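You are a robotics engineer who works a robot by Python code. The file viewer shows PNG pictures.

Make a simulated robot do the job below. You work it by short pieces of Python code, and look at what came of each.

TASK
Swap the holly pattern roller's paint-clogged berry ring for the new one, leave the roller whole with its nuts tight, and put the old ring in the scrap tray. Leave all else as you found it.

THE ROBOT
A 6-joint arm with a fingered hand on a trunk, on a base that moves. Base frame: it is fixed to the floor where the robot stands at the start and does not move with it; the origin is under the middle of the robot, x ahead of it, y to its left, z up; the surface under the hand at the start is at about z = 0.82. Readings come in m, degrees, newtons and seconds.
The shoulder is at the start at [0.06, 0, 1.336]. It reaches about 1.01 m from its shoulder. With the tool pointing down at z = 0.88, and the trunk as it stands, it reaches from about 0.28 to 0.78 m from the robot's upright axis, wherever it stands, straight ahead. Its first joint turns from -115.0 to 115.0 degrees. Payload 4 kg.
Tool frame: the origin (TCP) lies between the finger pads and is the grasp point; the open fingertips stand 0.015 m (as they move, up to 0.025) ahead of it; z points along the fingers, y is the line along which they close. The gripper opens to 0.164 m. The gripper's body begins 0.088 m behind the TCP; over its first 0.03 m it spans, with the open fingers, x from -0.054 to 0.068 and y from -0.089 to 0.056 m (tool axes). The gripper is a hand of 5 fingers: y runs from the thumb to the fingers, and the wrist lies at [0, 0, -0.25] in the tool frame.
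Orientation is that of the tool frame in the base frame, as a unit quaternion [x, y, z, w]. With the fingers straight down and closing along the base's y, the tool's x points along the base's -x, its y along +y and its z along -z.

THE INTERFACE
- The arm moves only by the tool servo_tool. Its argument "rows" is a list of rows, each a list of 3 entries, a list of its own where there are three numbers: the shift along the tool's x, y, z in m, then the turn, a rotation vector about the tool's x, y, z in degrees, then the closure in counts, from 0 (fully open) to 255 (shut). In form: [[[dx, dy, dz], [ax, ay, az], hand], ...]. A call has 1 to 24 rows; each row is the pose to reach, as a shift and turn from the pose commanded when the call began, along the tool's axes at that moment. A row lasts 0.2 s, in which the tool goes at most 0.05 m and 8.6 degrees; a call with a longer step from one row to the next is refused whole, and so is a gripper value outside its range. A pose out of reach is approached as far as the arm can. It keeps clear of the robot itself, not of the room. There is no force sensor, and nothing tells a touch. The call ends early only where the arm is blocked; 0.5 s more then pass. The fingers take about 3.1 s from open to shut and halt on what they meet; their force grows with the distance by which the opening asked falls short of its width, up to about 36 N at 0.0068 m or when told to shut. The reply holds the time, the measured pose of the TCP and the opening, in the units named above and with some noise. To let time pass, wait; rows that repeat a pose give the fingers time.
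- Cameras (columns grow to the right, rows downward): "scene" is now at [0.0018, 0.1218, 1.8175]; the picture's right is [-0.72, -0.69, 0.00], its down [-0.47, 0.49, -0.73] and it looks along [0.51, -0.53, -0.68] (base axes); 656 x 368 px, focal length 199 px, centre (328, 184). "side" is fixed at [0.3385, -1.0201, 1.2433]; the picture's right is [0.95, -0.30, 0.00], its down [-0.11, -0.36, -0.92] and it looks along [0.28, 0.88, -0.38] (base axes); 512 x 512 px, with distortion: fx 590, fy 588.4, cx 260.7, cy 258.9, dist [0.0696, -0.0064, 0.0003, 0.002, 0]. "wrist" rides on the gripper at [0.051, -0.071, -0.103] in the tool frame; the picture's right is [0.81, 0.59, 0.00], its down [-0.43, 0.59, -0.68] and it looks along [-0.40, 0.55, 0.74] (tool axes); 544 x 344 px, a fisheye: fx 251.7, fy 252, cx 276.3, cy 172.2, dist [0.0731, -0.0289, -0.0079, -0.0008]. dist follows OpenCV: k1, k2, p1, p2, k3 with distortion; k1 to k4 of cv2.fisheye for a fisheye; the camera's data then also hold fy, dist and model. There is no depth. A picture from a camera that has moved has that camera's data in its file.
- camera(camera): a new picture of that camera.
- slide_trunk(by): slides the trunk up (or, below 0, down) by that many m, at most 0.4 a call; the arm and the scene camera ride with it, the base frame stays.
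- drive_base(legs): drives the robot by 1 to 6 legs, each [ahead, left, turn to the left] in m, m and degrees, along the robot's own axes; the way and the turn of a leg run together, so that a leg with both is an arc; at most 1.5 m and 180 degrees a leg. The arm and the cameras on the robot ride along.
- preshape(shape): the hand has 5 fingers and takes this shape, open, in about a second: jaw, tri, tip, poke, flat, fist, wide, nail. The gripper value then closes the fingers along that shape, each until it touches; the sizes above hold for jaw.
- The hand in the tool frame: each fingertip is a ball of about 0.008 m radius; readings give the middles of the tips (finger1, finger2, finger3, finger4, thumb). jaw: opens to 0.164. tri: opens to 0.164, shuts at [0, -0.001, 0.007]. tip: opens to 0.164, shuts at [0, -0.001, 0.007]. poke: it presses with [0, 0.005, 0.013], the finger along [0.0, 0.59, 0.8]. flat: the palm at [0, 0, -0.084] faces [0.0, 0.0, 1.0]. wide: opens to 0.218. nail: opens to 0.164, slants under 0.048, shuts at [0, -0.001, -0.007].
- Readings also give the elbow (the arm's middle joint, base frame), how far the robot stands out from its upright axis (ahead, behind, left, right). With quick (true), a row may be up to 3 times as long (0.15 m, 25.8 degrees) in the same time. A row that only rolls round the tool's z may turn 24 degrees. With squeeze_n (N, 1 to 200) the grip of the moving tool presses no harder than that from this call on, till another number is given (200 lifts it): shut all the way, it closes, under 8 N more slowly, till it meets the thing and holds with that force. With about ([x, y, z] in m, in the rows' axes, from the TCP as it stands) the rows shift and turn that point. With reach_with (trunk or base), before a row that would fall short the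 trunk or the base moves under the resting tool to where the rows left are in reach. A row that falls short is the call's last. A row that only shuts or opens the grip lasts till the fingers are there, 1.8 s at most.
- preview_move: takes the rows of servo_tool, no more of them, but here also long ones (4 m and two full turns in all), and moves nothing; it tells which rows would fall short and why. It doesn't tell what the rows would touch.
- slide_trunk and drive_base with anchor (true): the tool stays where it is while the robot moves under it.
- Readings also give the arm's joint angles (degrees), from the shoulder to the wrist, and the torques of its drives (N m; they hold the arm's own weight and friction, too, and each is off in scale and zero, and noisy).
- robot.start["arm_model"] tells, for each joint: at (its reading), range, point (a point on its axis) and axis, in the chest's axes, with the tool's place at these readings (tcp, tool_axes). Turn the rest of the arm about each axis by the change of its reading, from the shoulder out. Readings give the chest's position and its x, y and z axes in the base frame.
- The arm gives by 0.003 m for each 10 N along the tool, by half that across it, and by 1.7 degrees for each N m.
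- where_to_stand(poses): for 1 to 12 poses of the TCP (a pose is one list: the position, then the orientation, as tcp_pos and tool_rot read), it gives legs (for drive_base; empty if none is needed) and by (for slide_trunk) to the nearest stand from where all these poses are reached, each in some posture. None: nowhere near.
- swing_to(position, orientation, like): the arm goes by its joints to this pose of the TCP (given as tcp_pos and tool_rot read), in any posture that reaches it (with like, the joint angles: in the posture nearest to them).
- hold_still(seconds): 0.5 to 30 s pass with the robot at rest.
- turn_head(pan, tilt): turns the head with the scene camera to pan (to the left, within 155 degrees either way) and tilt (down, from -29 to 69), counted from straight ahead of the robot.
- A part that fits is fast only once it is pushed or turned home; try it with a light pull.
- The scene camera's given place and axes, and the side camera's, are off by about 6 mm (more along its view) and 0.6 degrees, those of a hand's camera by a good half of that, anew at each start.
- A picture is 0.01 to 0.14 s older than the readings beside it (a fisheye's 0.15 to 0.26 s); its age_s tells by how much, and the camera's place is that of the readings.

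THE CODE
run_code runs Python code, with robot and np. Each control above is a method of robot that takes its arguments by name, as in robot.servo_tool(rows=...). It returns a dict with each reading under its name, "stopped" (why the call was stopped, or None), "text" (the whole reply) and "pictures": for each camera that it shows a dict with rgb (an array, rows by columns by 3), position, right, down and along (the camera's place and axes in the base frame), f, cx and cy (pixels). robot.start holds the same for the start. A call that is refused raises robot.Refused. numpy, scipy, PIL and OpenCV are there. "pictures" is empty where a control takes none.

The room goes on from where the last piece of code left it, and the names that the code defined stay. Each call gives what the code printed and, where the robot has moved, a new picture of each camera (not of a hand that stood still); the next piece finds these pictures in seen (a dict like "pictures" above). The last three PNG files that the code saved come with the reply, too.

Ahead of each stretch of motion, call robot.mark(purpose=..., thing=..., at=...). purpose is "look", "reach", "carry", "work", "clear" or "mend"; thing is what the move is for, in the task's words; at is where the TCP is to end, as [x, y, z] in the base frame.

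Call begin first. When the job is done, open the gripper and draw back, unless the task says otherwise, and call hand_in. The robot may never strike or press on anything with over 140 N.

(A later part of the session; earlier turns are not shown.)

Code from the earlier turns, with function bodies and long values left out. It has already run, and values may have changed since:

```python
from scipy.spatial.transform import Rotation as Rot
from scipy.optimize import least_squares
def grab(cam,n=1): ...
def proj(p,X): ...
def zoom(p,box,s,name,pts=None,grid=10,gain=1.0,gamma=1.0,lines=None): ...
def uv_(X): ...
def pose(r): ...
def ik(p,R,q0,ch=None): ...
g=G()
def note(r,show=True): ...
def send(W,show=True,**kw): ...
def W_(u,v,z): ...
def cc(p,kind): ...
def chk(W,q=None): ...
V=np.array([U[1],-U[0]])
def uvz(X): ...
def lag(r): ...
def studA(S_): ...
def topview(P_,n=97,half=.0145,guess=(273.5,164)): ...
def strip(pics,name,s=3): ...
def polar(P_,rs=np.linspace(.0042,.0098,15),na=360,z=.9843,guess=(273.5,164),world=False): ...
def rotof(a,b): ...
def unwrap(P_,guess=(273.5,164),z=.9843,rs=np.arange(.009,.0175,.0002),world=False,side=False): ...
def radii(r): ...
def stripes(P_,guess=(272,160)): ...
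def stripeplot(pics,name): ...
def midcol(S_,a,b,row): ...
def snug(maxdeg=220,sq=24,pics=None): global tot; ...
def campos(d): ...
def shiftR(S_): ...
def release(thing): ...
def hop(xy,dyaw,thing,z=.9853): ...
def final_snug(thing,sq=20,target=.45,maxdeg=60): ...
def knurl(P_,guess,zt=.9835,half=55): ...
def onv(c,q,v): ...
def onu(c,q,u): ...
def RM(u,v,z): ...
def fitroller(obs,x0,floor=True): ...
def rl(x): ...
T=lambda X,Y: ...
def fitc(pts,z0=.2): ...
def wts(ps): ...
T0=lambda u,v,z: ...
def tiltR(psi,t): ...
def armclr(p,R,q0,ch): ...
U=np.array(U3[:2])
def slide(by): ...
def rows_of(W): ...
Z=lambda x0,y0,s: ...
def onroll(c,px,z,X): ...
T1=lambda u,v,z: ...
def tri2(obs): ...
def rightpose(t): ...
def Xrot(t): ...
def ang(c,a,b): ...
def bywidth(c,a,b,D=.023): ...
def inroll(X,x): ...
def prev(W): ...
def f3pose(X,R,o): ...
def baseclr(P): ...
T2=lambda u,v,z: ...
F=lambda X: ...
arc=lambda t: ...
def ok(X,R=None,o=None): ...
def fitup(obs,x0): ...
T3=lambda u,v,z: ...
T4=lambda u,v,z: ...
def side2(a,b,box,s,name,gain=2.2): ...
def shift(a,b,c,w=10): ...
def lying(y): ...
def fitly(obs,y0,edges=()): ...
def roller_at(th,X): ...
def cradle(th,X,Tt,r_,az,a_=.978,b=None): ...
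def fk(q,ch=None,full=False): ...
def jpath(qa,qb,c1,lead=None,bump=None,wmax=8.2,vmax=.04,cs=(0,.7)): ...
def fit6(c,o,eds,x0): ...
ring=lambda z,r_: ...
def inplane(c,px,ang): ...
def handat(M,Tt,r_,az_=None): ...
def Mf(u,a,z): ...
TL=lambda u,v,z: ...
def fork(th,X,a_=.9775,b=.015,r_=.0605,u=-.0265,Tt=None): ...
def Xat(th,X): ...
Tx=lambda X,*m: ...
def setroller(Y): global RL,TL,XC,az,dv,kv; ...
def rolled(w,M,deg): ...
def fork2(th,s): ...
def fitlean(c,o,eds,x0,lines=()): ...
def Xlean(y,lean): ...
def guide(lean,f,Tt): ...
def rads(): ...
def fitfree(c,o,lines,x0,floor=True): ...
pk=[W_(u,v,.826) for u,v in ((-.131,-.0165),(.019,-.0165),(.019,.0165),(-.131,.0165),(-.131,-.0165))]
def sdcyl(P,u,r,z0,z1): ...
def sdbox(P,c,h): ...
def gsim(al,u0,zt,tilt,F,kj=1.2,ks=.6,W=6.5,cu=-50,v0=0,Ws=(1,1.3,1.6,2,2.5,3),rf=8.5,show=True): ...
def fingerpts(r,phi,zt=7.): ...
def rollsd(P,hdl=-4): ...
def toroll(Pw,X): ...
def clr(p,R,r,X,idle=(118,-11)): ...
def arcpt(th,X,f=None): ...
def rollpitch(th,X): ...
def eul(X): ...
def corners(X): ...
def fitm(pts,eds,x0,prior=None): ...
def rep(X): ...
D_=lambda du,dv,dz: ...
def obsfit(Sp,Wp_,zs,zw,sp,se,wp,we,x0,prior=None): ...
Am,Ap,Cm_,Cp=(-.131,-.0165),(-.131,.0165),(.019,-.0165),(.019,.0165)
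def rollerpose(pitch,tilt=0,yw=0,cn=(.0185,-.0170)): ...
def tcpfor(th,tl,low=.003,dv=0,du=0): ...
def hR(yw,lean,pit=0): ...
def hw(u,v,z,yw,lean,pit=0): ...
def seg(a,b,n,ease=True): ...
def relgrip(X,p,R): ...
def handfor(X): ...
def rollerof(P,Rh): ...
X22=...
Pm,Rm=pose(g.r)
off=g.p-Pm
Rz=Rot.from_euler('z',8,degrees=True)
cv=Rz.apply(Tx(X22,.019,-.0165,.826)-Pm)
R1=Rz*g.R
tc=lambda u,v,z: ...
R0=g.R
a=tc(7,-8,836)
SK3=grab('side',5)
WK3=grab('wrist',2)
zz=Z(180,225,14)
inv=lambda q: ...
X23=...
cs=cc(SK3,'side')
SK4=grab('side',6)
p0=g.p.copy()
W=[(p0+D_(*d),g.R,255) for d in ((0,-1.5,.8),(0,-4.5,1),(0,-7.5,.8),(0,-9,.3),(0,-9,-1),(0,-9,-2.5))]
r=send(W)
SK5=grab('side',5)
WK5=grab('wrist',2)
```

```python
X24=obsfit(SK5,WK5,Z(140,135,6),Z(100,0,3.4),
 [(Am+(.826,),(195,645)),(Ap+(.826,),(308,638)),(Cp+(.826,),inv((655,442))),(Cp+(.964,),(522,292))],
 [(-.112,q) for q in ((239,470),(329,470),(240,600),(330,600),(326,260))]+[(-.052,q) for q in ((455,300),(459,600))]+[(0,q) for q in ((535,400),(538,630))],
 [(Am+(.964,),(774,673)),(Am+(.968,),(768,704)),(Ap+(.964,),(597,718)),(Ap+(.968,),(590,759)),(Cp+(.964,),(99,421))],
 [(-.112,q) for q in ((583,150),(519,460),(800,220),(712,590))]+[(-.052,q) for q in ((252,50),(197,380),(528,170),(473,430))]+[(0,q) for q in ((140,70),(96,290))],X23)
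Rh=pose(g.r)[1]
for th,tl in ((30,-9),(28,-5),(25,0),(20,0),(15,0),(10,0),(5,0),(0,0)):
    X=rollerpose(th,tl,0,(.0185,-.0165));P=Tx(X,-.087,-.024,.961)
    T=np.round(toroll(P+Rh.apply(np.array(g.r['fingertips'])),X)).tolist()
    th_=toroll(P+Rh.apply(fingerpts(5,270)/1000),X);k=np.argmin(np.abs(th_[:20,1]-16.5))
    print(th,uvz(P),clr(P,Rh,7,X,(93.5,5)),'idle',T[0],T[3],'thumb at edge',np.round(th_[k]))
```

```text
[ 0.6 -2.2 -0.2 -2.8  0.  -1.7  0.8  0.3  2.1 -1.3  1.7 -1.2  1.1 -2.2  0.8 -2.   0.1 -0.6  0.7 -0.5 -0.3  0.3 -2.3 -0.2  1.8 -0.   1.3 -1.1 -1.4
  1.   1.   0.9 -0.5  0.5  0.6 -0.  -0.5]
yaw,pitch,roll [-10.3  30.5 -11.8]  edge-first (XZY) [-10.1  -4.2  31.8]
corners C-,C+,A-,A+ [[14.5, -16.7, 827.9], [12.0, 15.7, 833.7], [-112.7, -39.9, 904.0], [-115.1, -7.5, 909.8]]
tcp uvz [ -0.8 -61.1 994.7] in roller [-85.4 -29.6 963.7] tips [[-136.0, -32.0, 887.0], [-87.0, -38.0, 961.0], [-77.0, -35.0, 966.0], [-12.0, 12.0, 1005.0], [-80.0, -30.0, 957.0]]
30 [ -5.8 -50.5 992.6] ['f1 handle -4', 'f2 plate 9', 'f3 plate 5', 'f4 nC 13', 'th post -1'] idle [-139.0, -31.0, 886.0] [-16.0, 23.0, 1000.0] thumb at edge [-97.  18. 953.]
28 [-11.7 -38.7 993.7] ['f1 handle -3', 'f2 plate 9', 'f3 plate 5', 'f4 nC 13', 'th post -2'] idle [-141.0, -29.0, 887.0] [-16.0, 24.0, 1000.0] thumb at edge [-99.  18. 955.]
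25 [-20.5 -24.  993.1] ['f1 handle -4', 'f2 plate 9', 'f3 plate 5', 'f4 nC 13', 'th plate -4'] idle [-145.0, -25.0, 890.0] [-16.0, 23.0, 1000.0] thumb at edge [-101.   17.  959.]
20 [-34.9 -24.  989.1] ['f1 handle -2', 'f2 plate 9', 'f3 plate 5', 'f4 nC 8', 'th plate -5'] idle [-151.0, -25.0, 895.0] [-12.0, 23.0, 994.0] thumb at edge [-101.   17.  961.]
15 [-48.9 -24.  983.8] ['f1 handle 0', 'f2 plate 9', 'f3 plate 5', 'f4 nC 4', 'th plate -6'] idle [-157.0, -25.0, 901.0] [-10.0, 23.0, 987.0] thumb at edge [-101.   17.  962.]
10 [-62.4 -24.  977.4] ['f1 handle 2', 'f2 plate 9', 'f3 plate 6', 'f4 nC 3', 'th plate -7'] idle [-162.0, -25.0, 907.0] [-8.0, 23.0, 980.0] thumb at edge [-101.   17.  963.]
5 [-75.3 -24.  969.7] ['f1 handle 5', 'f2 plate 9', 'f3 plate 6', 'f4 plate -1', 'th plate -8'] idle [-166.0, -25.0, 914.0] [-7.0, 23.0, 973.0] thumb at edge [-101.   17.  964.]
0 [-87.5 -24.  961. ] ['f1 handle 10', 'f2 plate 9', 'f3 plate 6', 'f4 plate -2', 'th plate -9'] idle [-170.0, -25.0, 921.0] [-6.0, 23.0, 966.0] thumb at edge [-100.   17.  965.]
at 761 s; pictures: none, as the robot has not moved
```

```python
Pm,Rm=pose(g.r)
def thclr(P,Rh,X):
    F=fingerpts(5,270);F=np.r_[np.linspace(F[0],F[9],30),np.linspace(F[10],F[19],40)]
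    d=rollsd(toroll(P+Rh.apply(F/1000),X));return d['plate']-9,d['post']-9,d['inker']-9
print('now',np.round(thclr(Pm,Rm,X24),1),'X23',np.round(thclr(W_(-.0011,-.0513,.9985),Rm,X23),1),'X22',np.round(thclr(W_(.0047,-.021,1.0178),Rot.from_euler('z',-8,degrees=True)*Rm,X22),1))
Rc0=g.R
def hori(dp,dy): return Rot.from_euler('z',dy,degrees=True)*Rot.from_rotvec(np.r_[V[:2],0]*np.radians(dp))*Rc0
print(uv_(W_(0,0,1)+hori(14,0).apply([0,0,-.25])),uv_(W_(0,0,1)+Rc0.apply([0,0,-.25])))
def solveP(X,Rh,vr,cp,ca):
    f=lambda y:np.array(thclr(Tx(X,y[0]/1000,vr/1000,y[1]/1000),Rh,X)[:2])-[cp,ca]
    y=least_squares(f,[-84,955],diff_step=1e-4).x;return Tx(X,y[0]/1000,vr/1000,y[1]/1000),y
q=np.array(g.r['joint angles'],float);ch=np.array(g.r['chest position'])
for th,tl,yw,dp,dy in ((31,-10,-4,0,0),(27,-4,-1,3,-1),(22,0,0,6,-2),(15,0,0,10,-3),(8,0,0,13,-4),(0,0,0,15,-4)):
    X=rollerpose(th,tl,yw,(.018,-.0165));Rh=hori(dp,dy);P,y=solveP(X,Rh,-28,0,0);q,e=ik(P,Rh,q,ch)
    print(th,uvz(P),np.round(y),np.round(thclr(P,Rh,X),1),clr(P,Rh,7,X,(93.5,5))[:4],np.round(q))
```

```text
now [-1.4  1.2  2.9] X23 [-1.8 -1.7  5.6] X22 [-0.4 -0.9  3.7]
[-0.1359  0.0999] [-0.0872  0.0999]
31 [ -1.9 -58.9 992.3] [-87. 962.] [-0.  -0.   3.9] ['f1 handle -5', 'f2 plate 13', 'f3 plate 10', 'f4 nC 11'] [ -20.   50.    0.   71.   33.   72. -148.]
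27 [-11.5 -40.  989.7] [-82. 960.] [0.  0.  1.3] ['f1 block -4', 'f2 plate 13', 'f3 plate 9', 'f4 nC 12'] [ -17.   51.    0.   70.   35.   71. -151.]
22 [-24.4 -28.  984. ] [-79. 957.] [ 0.  -0.  -0.3] ['f1 block -3', 'f2 inker 13', 'f3 inker 9', 'f4 nC 10'] [ -15.   51.    0.   72.   38.   70. -156.]
15 [-42.6 -28.  976.5] [-79. 956.] [-0.  -0.  -0.7] ['f1 block -1', 'f2 inker 13', 'f3 inker 8', 'f4 nC 7'] [ -13.   50.    0.   77.   42.   68. -162.]
8 [-59.8 -28.  966.5] [-78. 954.] [ 0.  -0.  -0.9] ['f1 block 2', 'f2 inker 12', 'f3 inker 7', 'f4 nC 4'] [ -10.   49.    0.   81.   46.   66. -168.]
0 [-78.6 -28.  952. ] [-78. 952.] [ 0.  -0.  -0.4] ['f1 handle 5', 'f2 inker 13', 'f3 inker 7', 'f4 nC 3'] [  -8.   49.    0.   83.   48.   66. -173.]
at 761 s; pictures: none, as the robot has not moved
```

```python
off=g.p-Pm
def stage(a,b,n,off):
    W=[];a=np.array(a,float);b=np.array(b,float)
    for k in range(1,n+1):
        th,tl,yw,dp,dy,vr,cp,ca,cu=a+(b-a)*(.5-.5*np.cos(np.pi*k/n))
        X=rollerpose(th,tl,yw,(cu/1000,-.0168));Rh=hori(dp,dy);P,y=solveP(X,Rh,vr,cp,ca);W.append((P+off,Rh,255))
    return W
sA=[31.5,-10,-4,0,0,-29.5,-1.,.5,16.5];sB=[22,0,0,5,-1,-29,.8,-.5,18.5]
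W=stage(sA,sB,11,off);print(uvz(g.p),[uvz(w[0]).tolist() for w in W]);chk(W)
robot.mark(purpose="mend",thing="holly pattern roller",at=[float(v) for v in W[-1][0]])
r=send(W)
SK6=grab('side',4);WK6=grab('wrist',2)
zoom(SK6,(140,135,260,305),6,'/tmp/s.png',grid=10,gamma=.8)
zoom(WK6,(100,0,450,280),3.4,'/tmp/w.png',grid=20,gamma=.7)
zoom(SK6,(180,225,250,275),14,'/tmp/s2.png',grid=10,gamma=.8);print(uvz(pose(r)[0]))
```

```text
[ -2.2 -60.6 997.6] [[-2.3, -59.5, 995.5], [-3.8, -57.6, 995.3], [-6.2, -54.7, 994.8], [-9.3, -51.0, 994.0], [-12.7, -46.7, 992.9], [-16.3, -42.2, 991.5], [-19.6, -37.9, 989.9], [-22.5, -34.1, 988.3], [-24.7, -31.2, 987.0], [-26.1, -29.4, 986.1], [-26.6, -28.8, 985.7]]
rows 11 q min [ -20.   50.    0.   71.   33.   71. -155.] max [ -15.   51.    0.   71.   37.   72. -148.] end [ -15.   51.    0.   71.   37.   71. -155.]
t 763.4 stop None tcp [ 0.5334 -0.0568  0.9861] err mm [0.5 1.4 0.4] rot err [-0.3  0.1 -0.1] yaw 54.2 open 0.0
  q [-15.6, 51.3, 0.0, 70.3, 36.5, 71.3, -154.4] tq [-0.48, -26.37, 1.66, -12.7, 1.39, 0.05, -0.27] chest z 1.1791
  tips [[92.1, -30.1, 4.5], [6.3, 7.2, 6.5], [-4.5, 6.0, 9.1], [-92.2, -30.3, 4.4], [0.2, -1.3, 4.4]]
[-25.1 -29.  986.1]
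at 764 s; pictures: scene, wrist, side, s.png, w.png, s2.png
```

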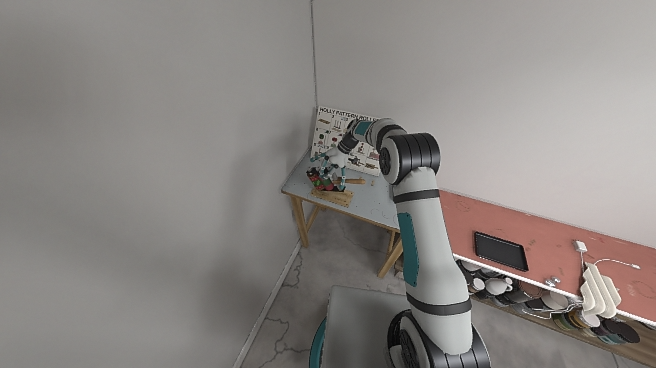

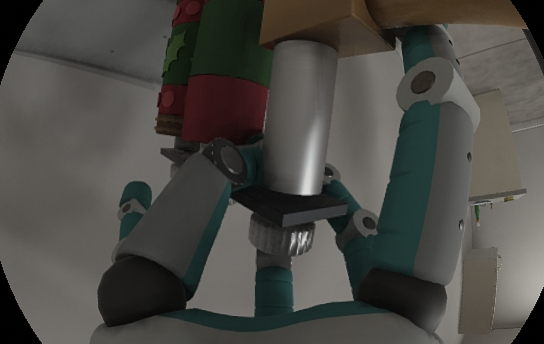

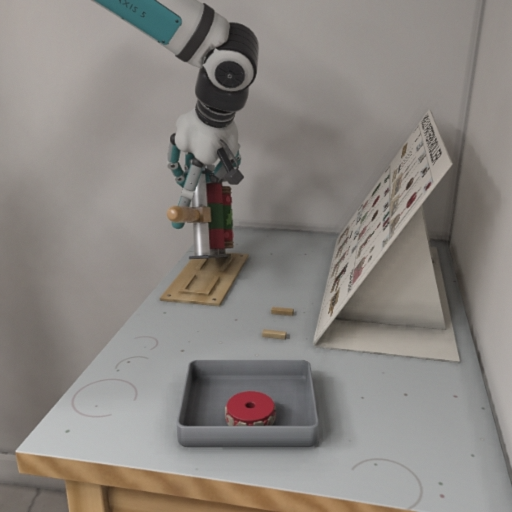

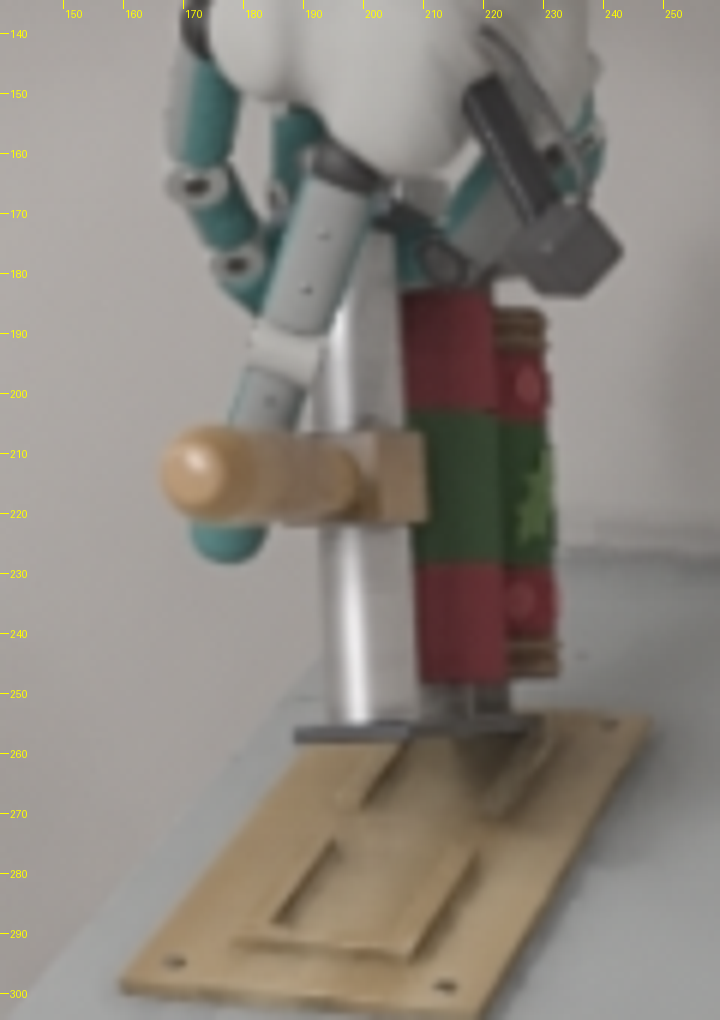

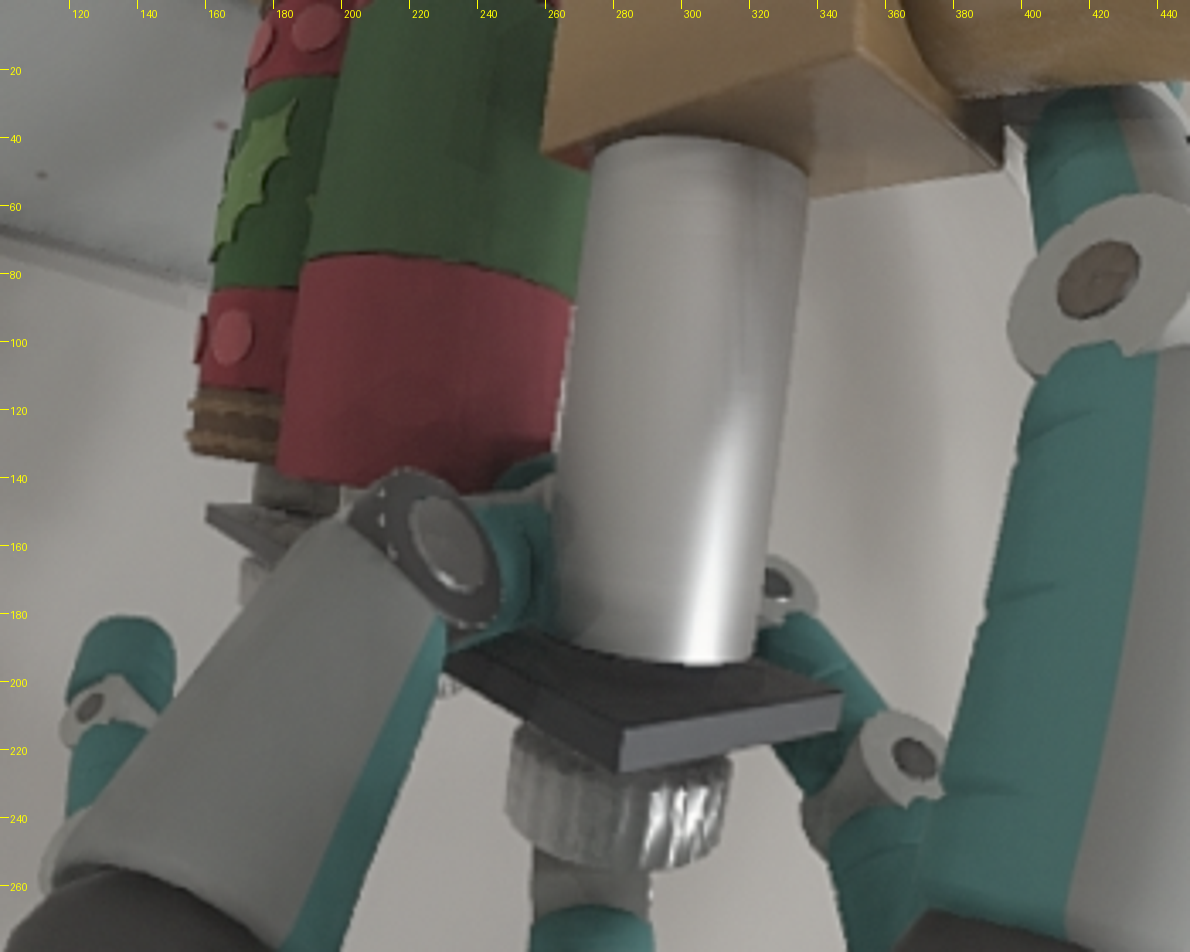

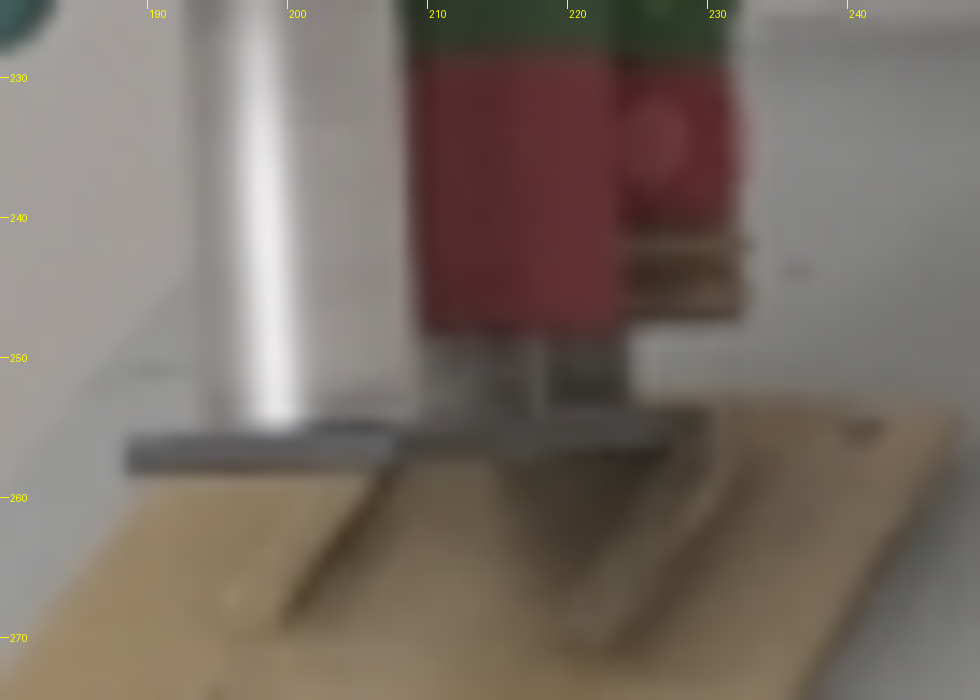

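```python
X25=obsfit(SK6,WK6,Z(140,135,6),Z(100,0,3.4),
 [(Am+(.826,),inv((126,474))),(Ap+(.826,),inv((392,470))),(Cp+(.826,),inv((672,452)))],
 [(-.112,q) for q in ((318,560),(413,560),(324,700),(419,700),(404,330))]+[(-.052,q) for q in ((493,340),(506,660))]+[(0,q) for q in ((546,330),(558,660))],
 [(Am+(.964,),(842,692)),(Am+(.968,),(838,727)),(Ap+(.964,),(622,732)),(Ap+(.968,),(617,772)),(Cp+(.964,),(207,504))],
 [(-.112,q) for q in ((590,180),(555,460),(807,220),(760,600))]+[(-.052,q) for q in ((340,50),(282,430))]+[(0,q) for q in ((243,100),(200,370))],rollerpose(21,-4,2))
print(np.round(thclr(*pose(g.r),X25),1))
SK7=grab('side',4);cs=cc(SK7,'side')
zoom(SK7,(180,225,250,275),14,'/tmp/s2.png',grid=10,gamma=.8,lines=[proj(cs,rl(X25)[0]),proj(cs,pk)])
zoom(SK7,(140,135,260,305),6,'/tmp/s.png',grid=10,gamma=.8,lines=[proj(cs,L) for L in rl(X25)])
```

```text
[-0.9 -1.2  1.6 -1.4  2.6 -0.4  1.6  0.6  1.1  0.6 -0.1 -2.1 -0.5 -1.3  0.1 -1.   0.9  0.4  0.1  1.2 -0.7 -0.2  1.6  0.2  1.7  0.2 -0.8 -0.7  0.6
  1.1 -0.6  0.9 -0.5]
yaw,pitch,roll [ 1.8 21.5 -4.8]  edge-first (XZY) [-4.5  3.5 21.3]
corners C-,C+,A-,A+ [[13.6, -13.9, 827.4], [15.6, 18.9, 830.0], [-125.9, -9.7, 882.4], [-123.9, 23.2, 885.0]]
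tcp uvz [-25.1 -29.  986.1] in roller [-74.7 -21.5 960.5] tips [[-135.0, -31.0, 885.0], [-75.0, -32.0, 957.0], [-65.0, -29.0, 961.0], [-5.0, 35.0, 998.0], [-72.0, -22.0, 957.0]]
[ 0.1  6.6 -6.8]
at 765 s; pictures: s2.png, s.png
```

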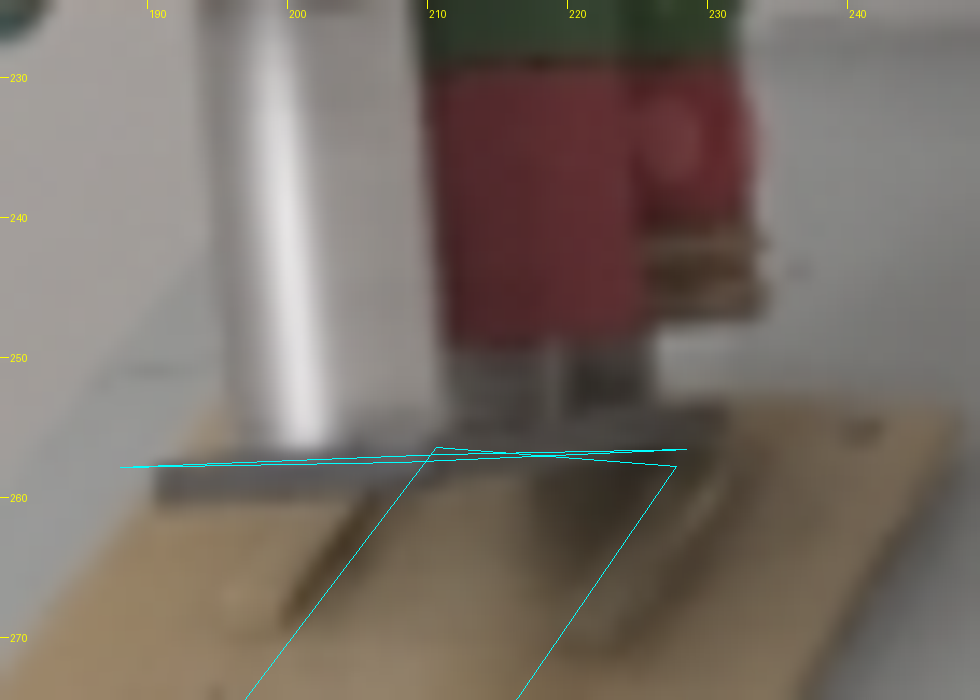

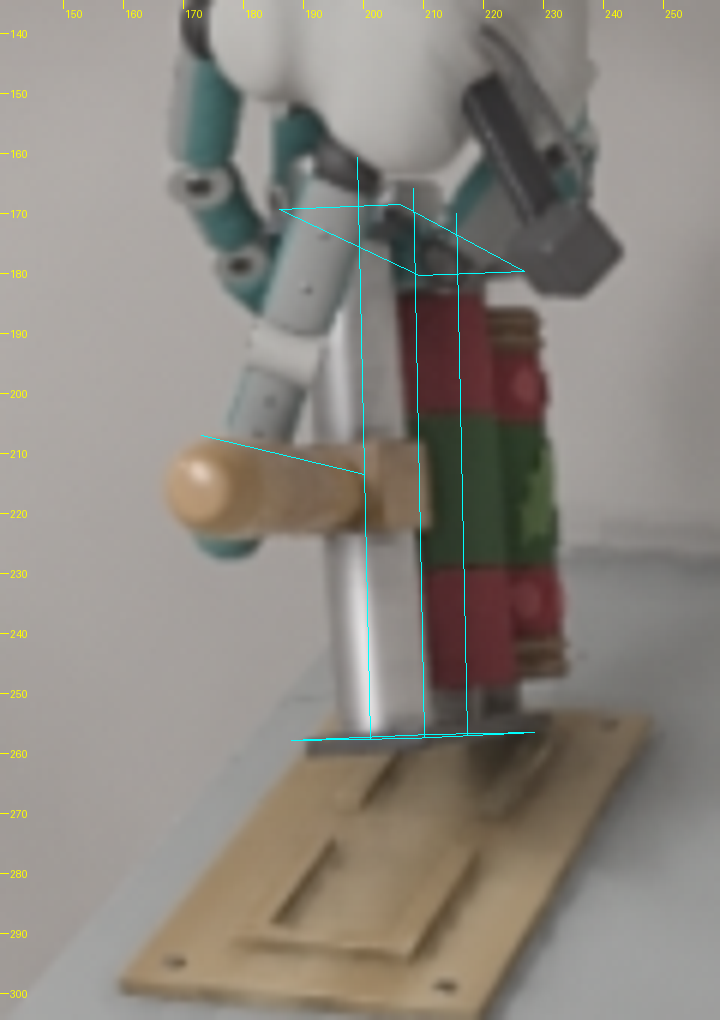

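```python
WK7=grab('wrist',3);SK7=grab('side',6)
zoom(SK7,(140,135,260,305),6,'/tmp/s.png',grid=10,gamma=.8)
zoom(WK7,(100,0,450,280),3.4,'/tmp/w.png',grid=20,gamma=.7)
zoom(SK7,(180,225,250,275),14,'/tmp/s2.png',grid=10,gamma=.8)
def hori3(dp,dy,dl): return Rot.from_rotvec(np.r_[U[:2],0]*np.radians(dl))*hori(dp,dy)
q=np.array(g.r['joint angles'],float);ch=np.array(g.r['chest position'])
for th,dp,dy,dl in ((20,5,-1,0),(20,5,-1,8),(20,5,-1,12),(10,8,-2,12),(0,10,-3,12),(0,10,-3,16),(0,5,-3,16),(0,5,-8,16)):
    X=rollerpose(th,0,0,(.018,-.0165));Rh=hori3(dp,dy,dl);P,y=solveP(X,Rh,-24,0,0);q2,e=ik(P,Rh,q,ch)
    F=toroll(P+Rh.apply(fingerpts(5,270)/1000),X)
    print(th,dp,dy,dl,uvz(P),np.round(y),np.round(thclr(P,Rh,X),1),clr(P,Rh,7,X,(93.5,5))[:4],np.round(q2),'link',np.round(F[[0,9,19]]).tolist())
```

```text
20 5 -1 0 [-32.7 -24.  983. ] [-82. 956.] [-0.   0.   0.7] ['f1 handle -4', 'f2 plate 11', 'f3 plate 6', 'f4 nC 9'] [ -15.   52.    0.   70.   37.   72. -155.] link [[-77.0, -22.0, 950.0], [-86.0, -2.0, 951.0], [-102.0, 27.0, 957.0]]
20 5 -1 8 [-32.2 -24.  988.7] [-84. 962.] [0. 0. 2.] ['f1 handle 1', 'f2 plate 9', 'f3 plate 5', 'f4 nC 9'] [ -14.   57.    0.   61.   38.   81. -151.] link [[-79.0, -23.0, 955.0], [-87.0, -3.0, 954.0], [-101.0, 28.0, 956.0]]
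20 5 -1 12 [-32.5 -24.  989.8] [-84. 963.] [0.  0.  2.5] ['f1 block 3', 'f2 plate 8', 'f3 plate 5', 'f4 nC 8'] [ -13.   60.    0.   57.   40.   86. -149.] link [[-79.0, -24.0, 956.0], [-87.0, -4.0, 953.0], [-101.0, 27.0, 953.0]]
10 8 -2 12 [-58.  -24.  978.5] [-82. 963.] [ 0.  -0.   1.8] ['f1 block 9', 'f2 plate 8', 'f3 plate 5', 'f4 nC 7'] [ -11.   58.    0.   64.   42.   83. -155.] link [[-78.0, -24.0, 956.0], [-86.0, -4.0, 954.0], [-101.0, 27.0, 955.0]]
0 10 -3 12 [-81.3 -24.  960.8] [-80. 961.] [ 0.  -0.   1.2] ['f1 handle 15', 'f2 plate 9', 'f3 plate 4', 'f4 plate 4'] [  -8.   57.    0.   69.   43.   80. -159.] link [[-77.0, -24.0, 953.0], [-86.0, -4.0, 953.0], [-101.0, 26.0, 956.0]]
0 10 -3 16 [-81.  -24.  963.6] [-80. 964.] [-0.  -0.   1.3] ['f1 block 19', 'f2 plate 8', 'f3 plate 4', 'f4 plate 5'] [  -8.   60.    0.   65.   44.   85. -157.] link [[-77.0, -24.0, 956.0], [-86.0, -4.0, 954.0], [-101.0, 26.0, 955.0]]
0 5 -3 16 [-81.2 -24.  962.5] [-80. 963.] [ 0.  -0.   1.8] ['f1 plate 20', 'f2 plate 9', 'f3 plate 4', 'f4 rings 1'] [  -9.   61.    0.   62.   40.   87. -152.] link [[-78.0, -25.0, 954.0], [-86.0, -4.0, 953.0], [-101.0, 26.0, 956.0]]
0 5 -8 16 [-77.6 -24.  961.9] [-77. 962.] [ 0.  -0.  -0.4] ['f1 plate 17', 'f2 plate 9', 'f3 plate 3', 'f4 rings 2'] [  -9.   59.    0.   66.   41.   83. -149.] link [[-74.0, -24.0, 954.0], [-85.0, -5.0, 953.0], [-101.0, 25.0, 956.0]]
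at 765 s; pictures: s.png, w.png, s2.png
```

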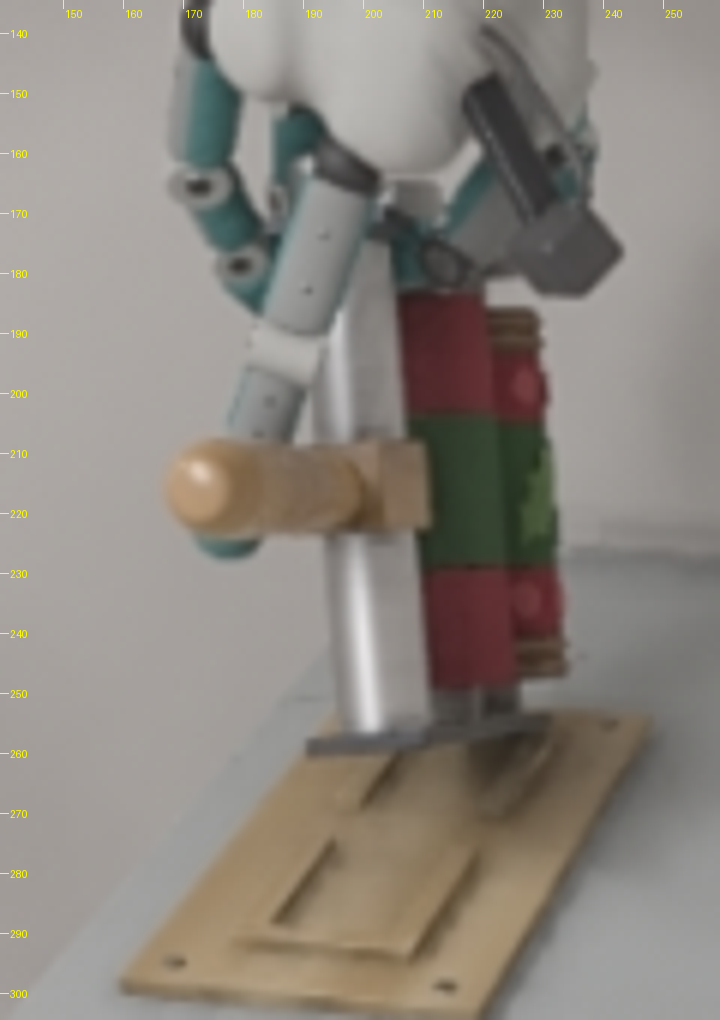

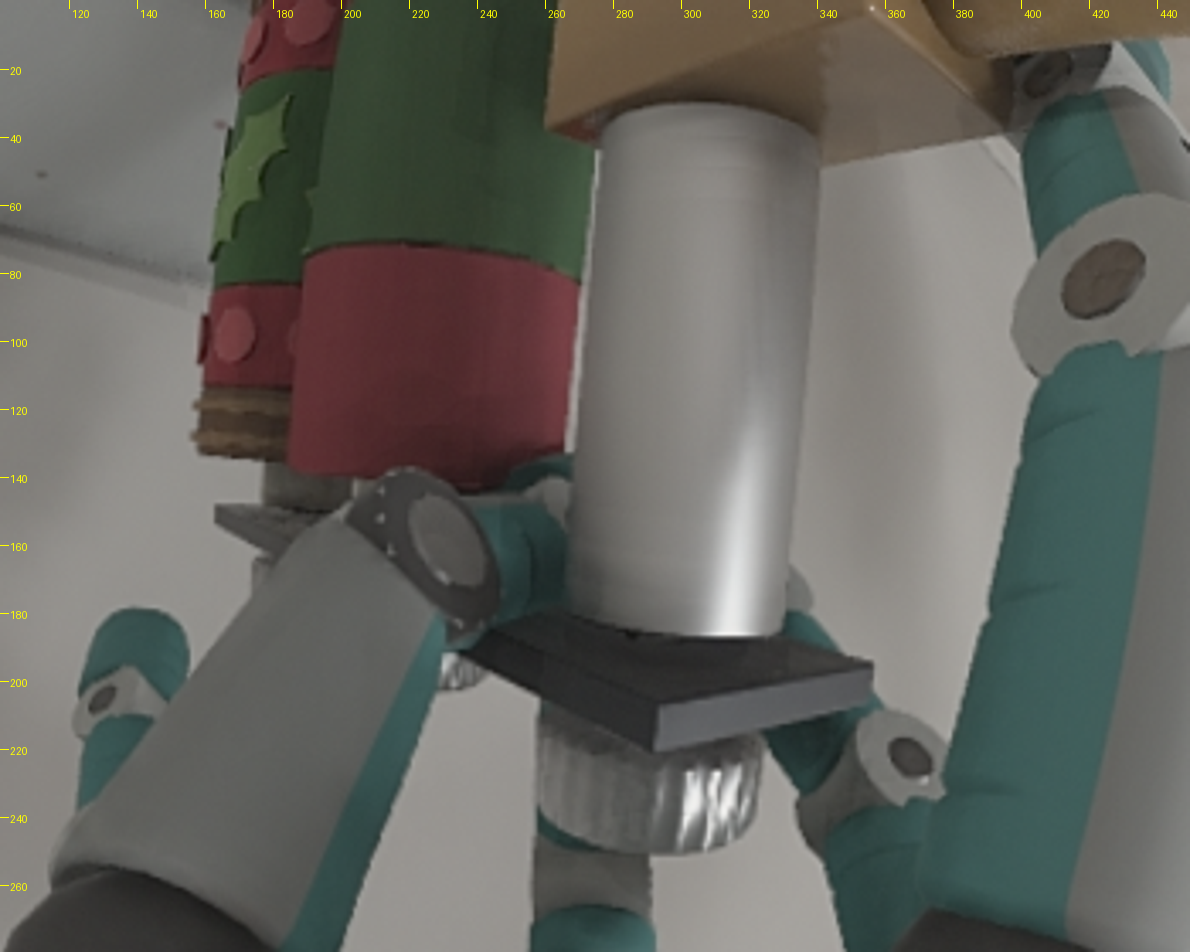

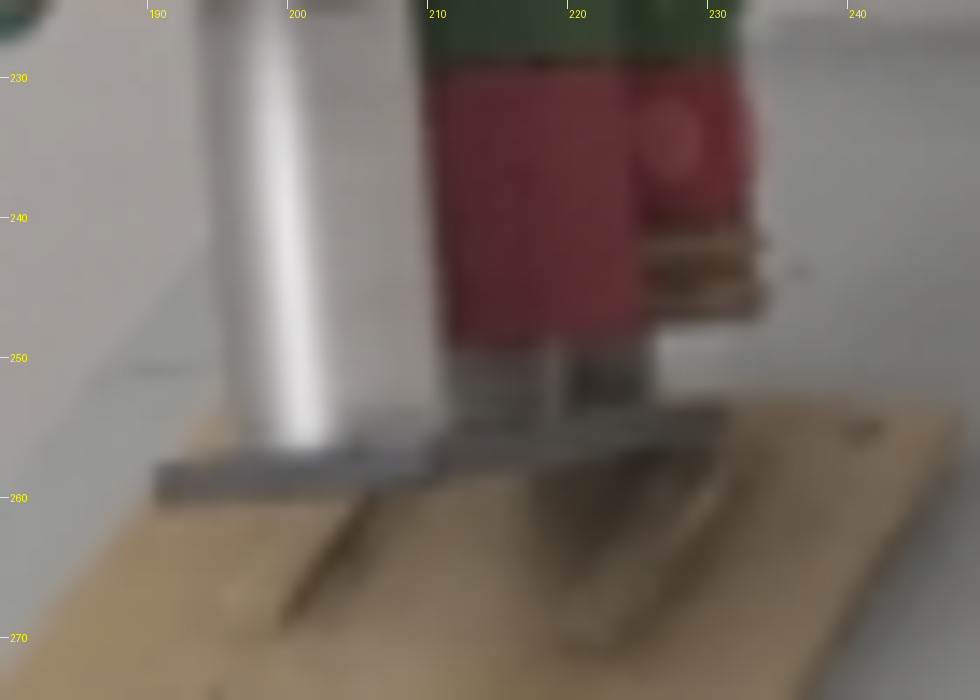

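```python
X26=obsfit(SK7,WK7,Z(140,135,6),Z(100,0,3.4),
 [(Am+(.826,),inv((155,505))),(Ap+(.826,),inv((432,484))),(Cp+(.826,),inv((718,438)))],
 [(-.112,q) for q in ((323,560),(418,560),(335,710),(431,710),(402,330))]+[(-.052,q) for q in ((487,340),(517,660))]+[(0,q) for q in ((541,330),(566,660))],
 [(Am+(.964,),(873,661)),(Am+(.968,),(870,701)),(Ap+(.964,),(657,707)),(Ap+(.968,),(653,751)),(Cp+(.964,),(215,504))],
 [(-.112,q) for q in ((600,180),(568,580),(820,220),(787,580))]+[(-.052,q) for q in ((335,50),(290,430),(592,180),(566,430))]+[(0,q) for q in ((238,100),(204,370))],X25)
print(np.round(thclr(*pose(g.r),X26),1))
cs=cc(SK7,'side');cw=cc(WK7,'wrist')
zoom(SK7,(180,225,250,275),14,'/tmp/s2.png',grid=10,gamma=.8,lines=[proj(cs,rl(X26)[0]),proj(cs,pk)])
CK7=grab('scene',8);c2=cc(CK7,'scene')
zoom(CK7,(295,155,365,215),15,'/tmp/c.png',grid=10,gamma=.8,lines=[proj(c2,pk)]+[proj(c2,L) for L in rl(X26)[:2]])
```

```text
[ 0.2 -1.7  0.5 -1.1  0.8  0.1  1.3  0.7  0.9  0.1  0.5 -1.7  0.2 -1.4  0.2 -0.3  1.   0.2  0.7  0.9  0.3 -0.7  1.5 -0.1  0.5 -0.2 -1.3 -0.1  0.7
  0.7 -0.3 -0.1  0.4  0.4 -0.5]
yaw,pitch,roll [ 1.5 20.2 -7.5]  edge-first (XZY) [-7.1  4.  19.9]
corners C-,C+,A-,A+ [[15.6, -9.5, 827.0], [17.9, 23.2, 831.1], [-125.1, -5.9, 878.8], [-122.8, 26.8, 882.9]]
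tcp uvz [-25.1 -29.  986.1] in roller [-73.7 -19.2 962.9] tips [[-136.0, -32.0, 889.0], [-74.0, -30.0, 960.0], [-64.0, -27.0, 964.0], [-3.0, 38.0, 996.0], [-71.0, -20.0, 960.0]]
[-0.9  8.6 -6.5]
at 765 s; pictures: s2.png, c.png
```

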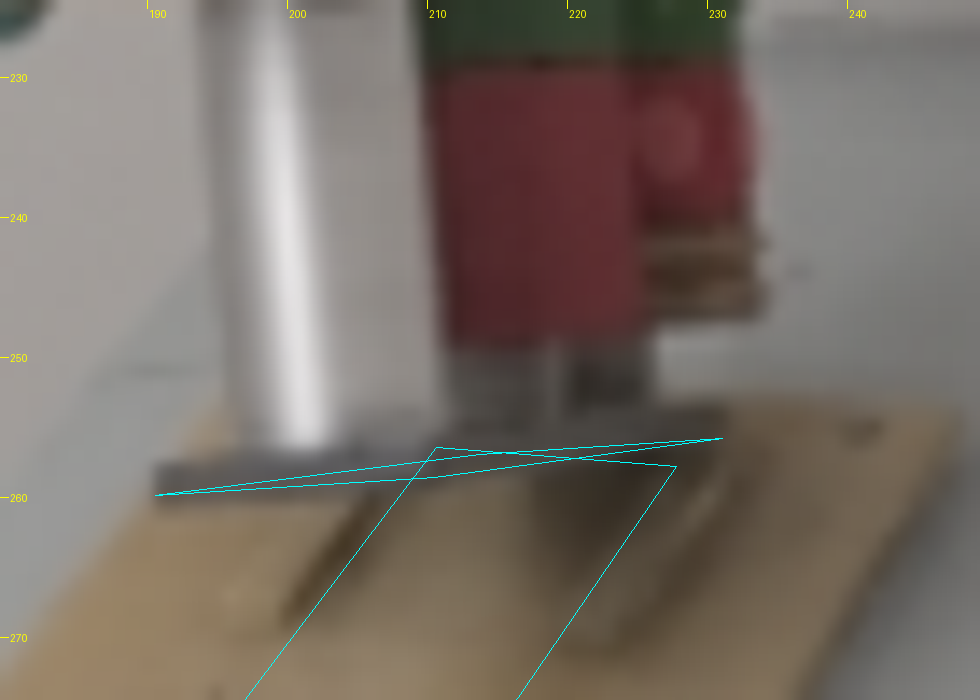

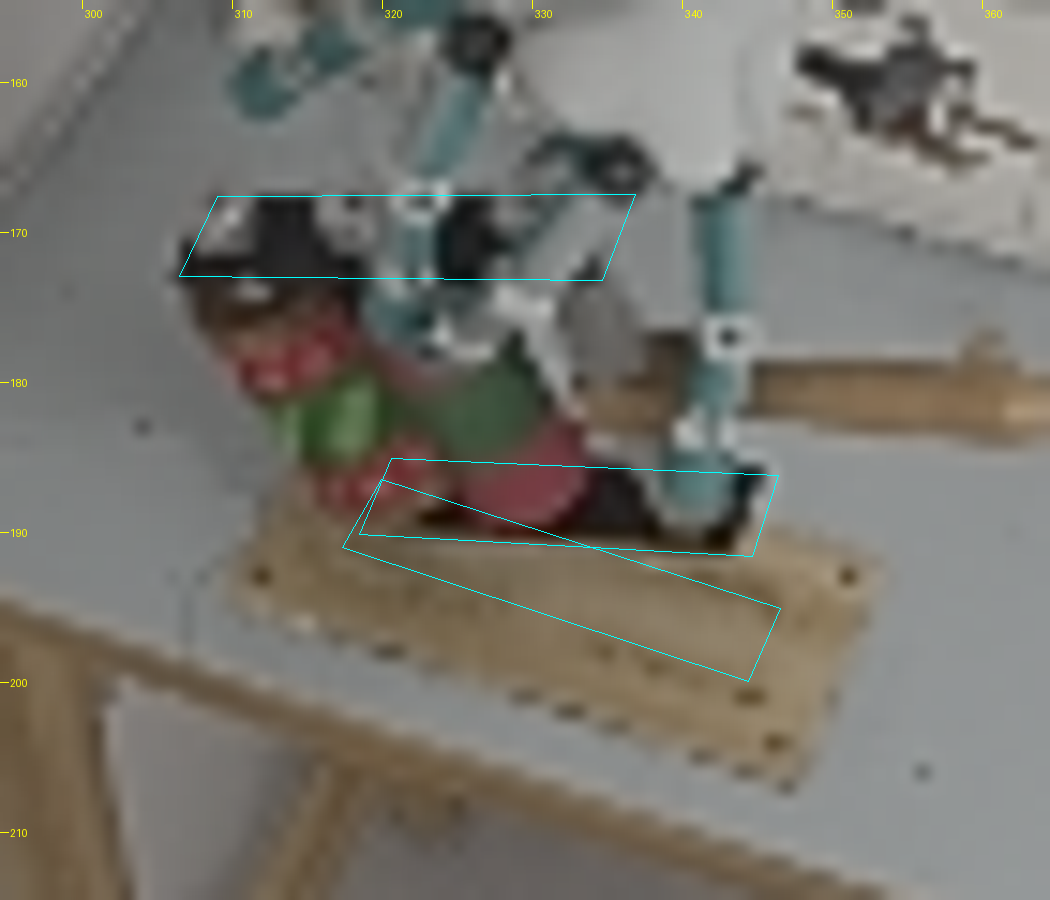

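```python
Pm,Rm=pose(g.r);off=g.p-Pm;print(uvz(W_(0,0,0)+off))
def tgt(th,tl,yw,dp,dy,dl,vr,cp,ca,cu,cv):
    X=rollerpose(th,tl,yw,(cu/1000,cv/1000));Rh=hori3(dp,dy,dl);P,y=solveP(X,Rh,vr,cp,ca);return P,Rh
P1,R1=tgt(20,-7,0,5,-2,5,-19.5,-1.2,3,17,-18)
print(uvz(Pm),uvz(P1))
def glide(P1,R1,n,c=255):
    p0=g.p.copy();R0=g.R;rv=(R1*R0.inv()).as_rotvec()
    return [(p0+(P1-p0)*f,Rot.from_rotvec(rv*f)*R0,c) for f in .5-.5*np.cos(np.pi*np.arange(1,n+1)/n)]
W=glide(P1+off,R1,8);chk(W)
robot.mark(purpose="mend",thing="holly pattern roller",at=[float(v) for v in W[-1][0]])
r=send(W);r=robot.hold_still(seconds=1);note(r)
def look3():
    S=grab('side',4);Wr=grab('wrist',2)
    zoom(S,(140,135,260,305),6,'/tmp/s.png',grid=10,gamma=.8)
    zoom(Wr,(100,0,450,280),3.4,'/tmp/w.png',grid=20,gamma=.7)
    zoom(S,(175,235,245,300),14,'/tmp/s2.png',grid=10,gamma=.8);print(uvz(pose(g.r)[0]));return S,Wr
SK8,WK8=look3()
```

```text
[-1.5  0.3 -0.4]
[-25.1 -29.  986.1] [-31.5 -40.9 988.3]
rows 8 q min [ -15.   52.    0.   70.   37.   72. -155.] max [ -15.   52.    0.   70.   38.   75. -153.] end [ -15.   52.    0.   70.   38.   75. -153.]
t 766.6 stop None tcp [ 0.5202 -0.0571  0.986 ] err mm [ 0.8  0.8 -1.9] rot err [0.2 0.3 0.2] yaw 53.3 open 0.0
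  q [-14.7, 52.0, 0.0, 70.4, 38.7, 75.2, -153.4] tq [0.71, -28.24, 1.2, -14.12, 1.65, 1.18, -0.37] chest z 1.1797
  tips [[93.3, -30.2, 3.4], [6.3, 4.7, 5.3], [-3.1, 1.9, 7.7], [-93.9, -30.1, 3.2], [-0.3, -3.4, 5.7]]
t 767.6 stop None tcp [ 0.52   -0.0571  0.9863] err mm [ 0.6  0.8 -1.6] rot err [0.2 0.3 0.2] yaw 53.3 open 0.0
  q [-14.8, 52.0, 0.0, 70.4, 38.6, 75.2, -153.4] tq [0.7, -28.52, 1.38, -12.99, 1.59, 0.93, -0.38] chest z 1.1798
  tips [[89.5, -28.9, 5.6], [6.3, 4.7, 5.3], [-3.8, 1.1, 6.7], [-89.5, -29.1, 5.4], [-0.3, -3.4, 5.7]]
[-32.  -40.6 986.3]
at 768 s; pictures: scene, wrist, side, s.png, w.png, s2.png
```

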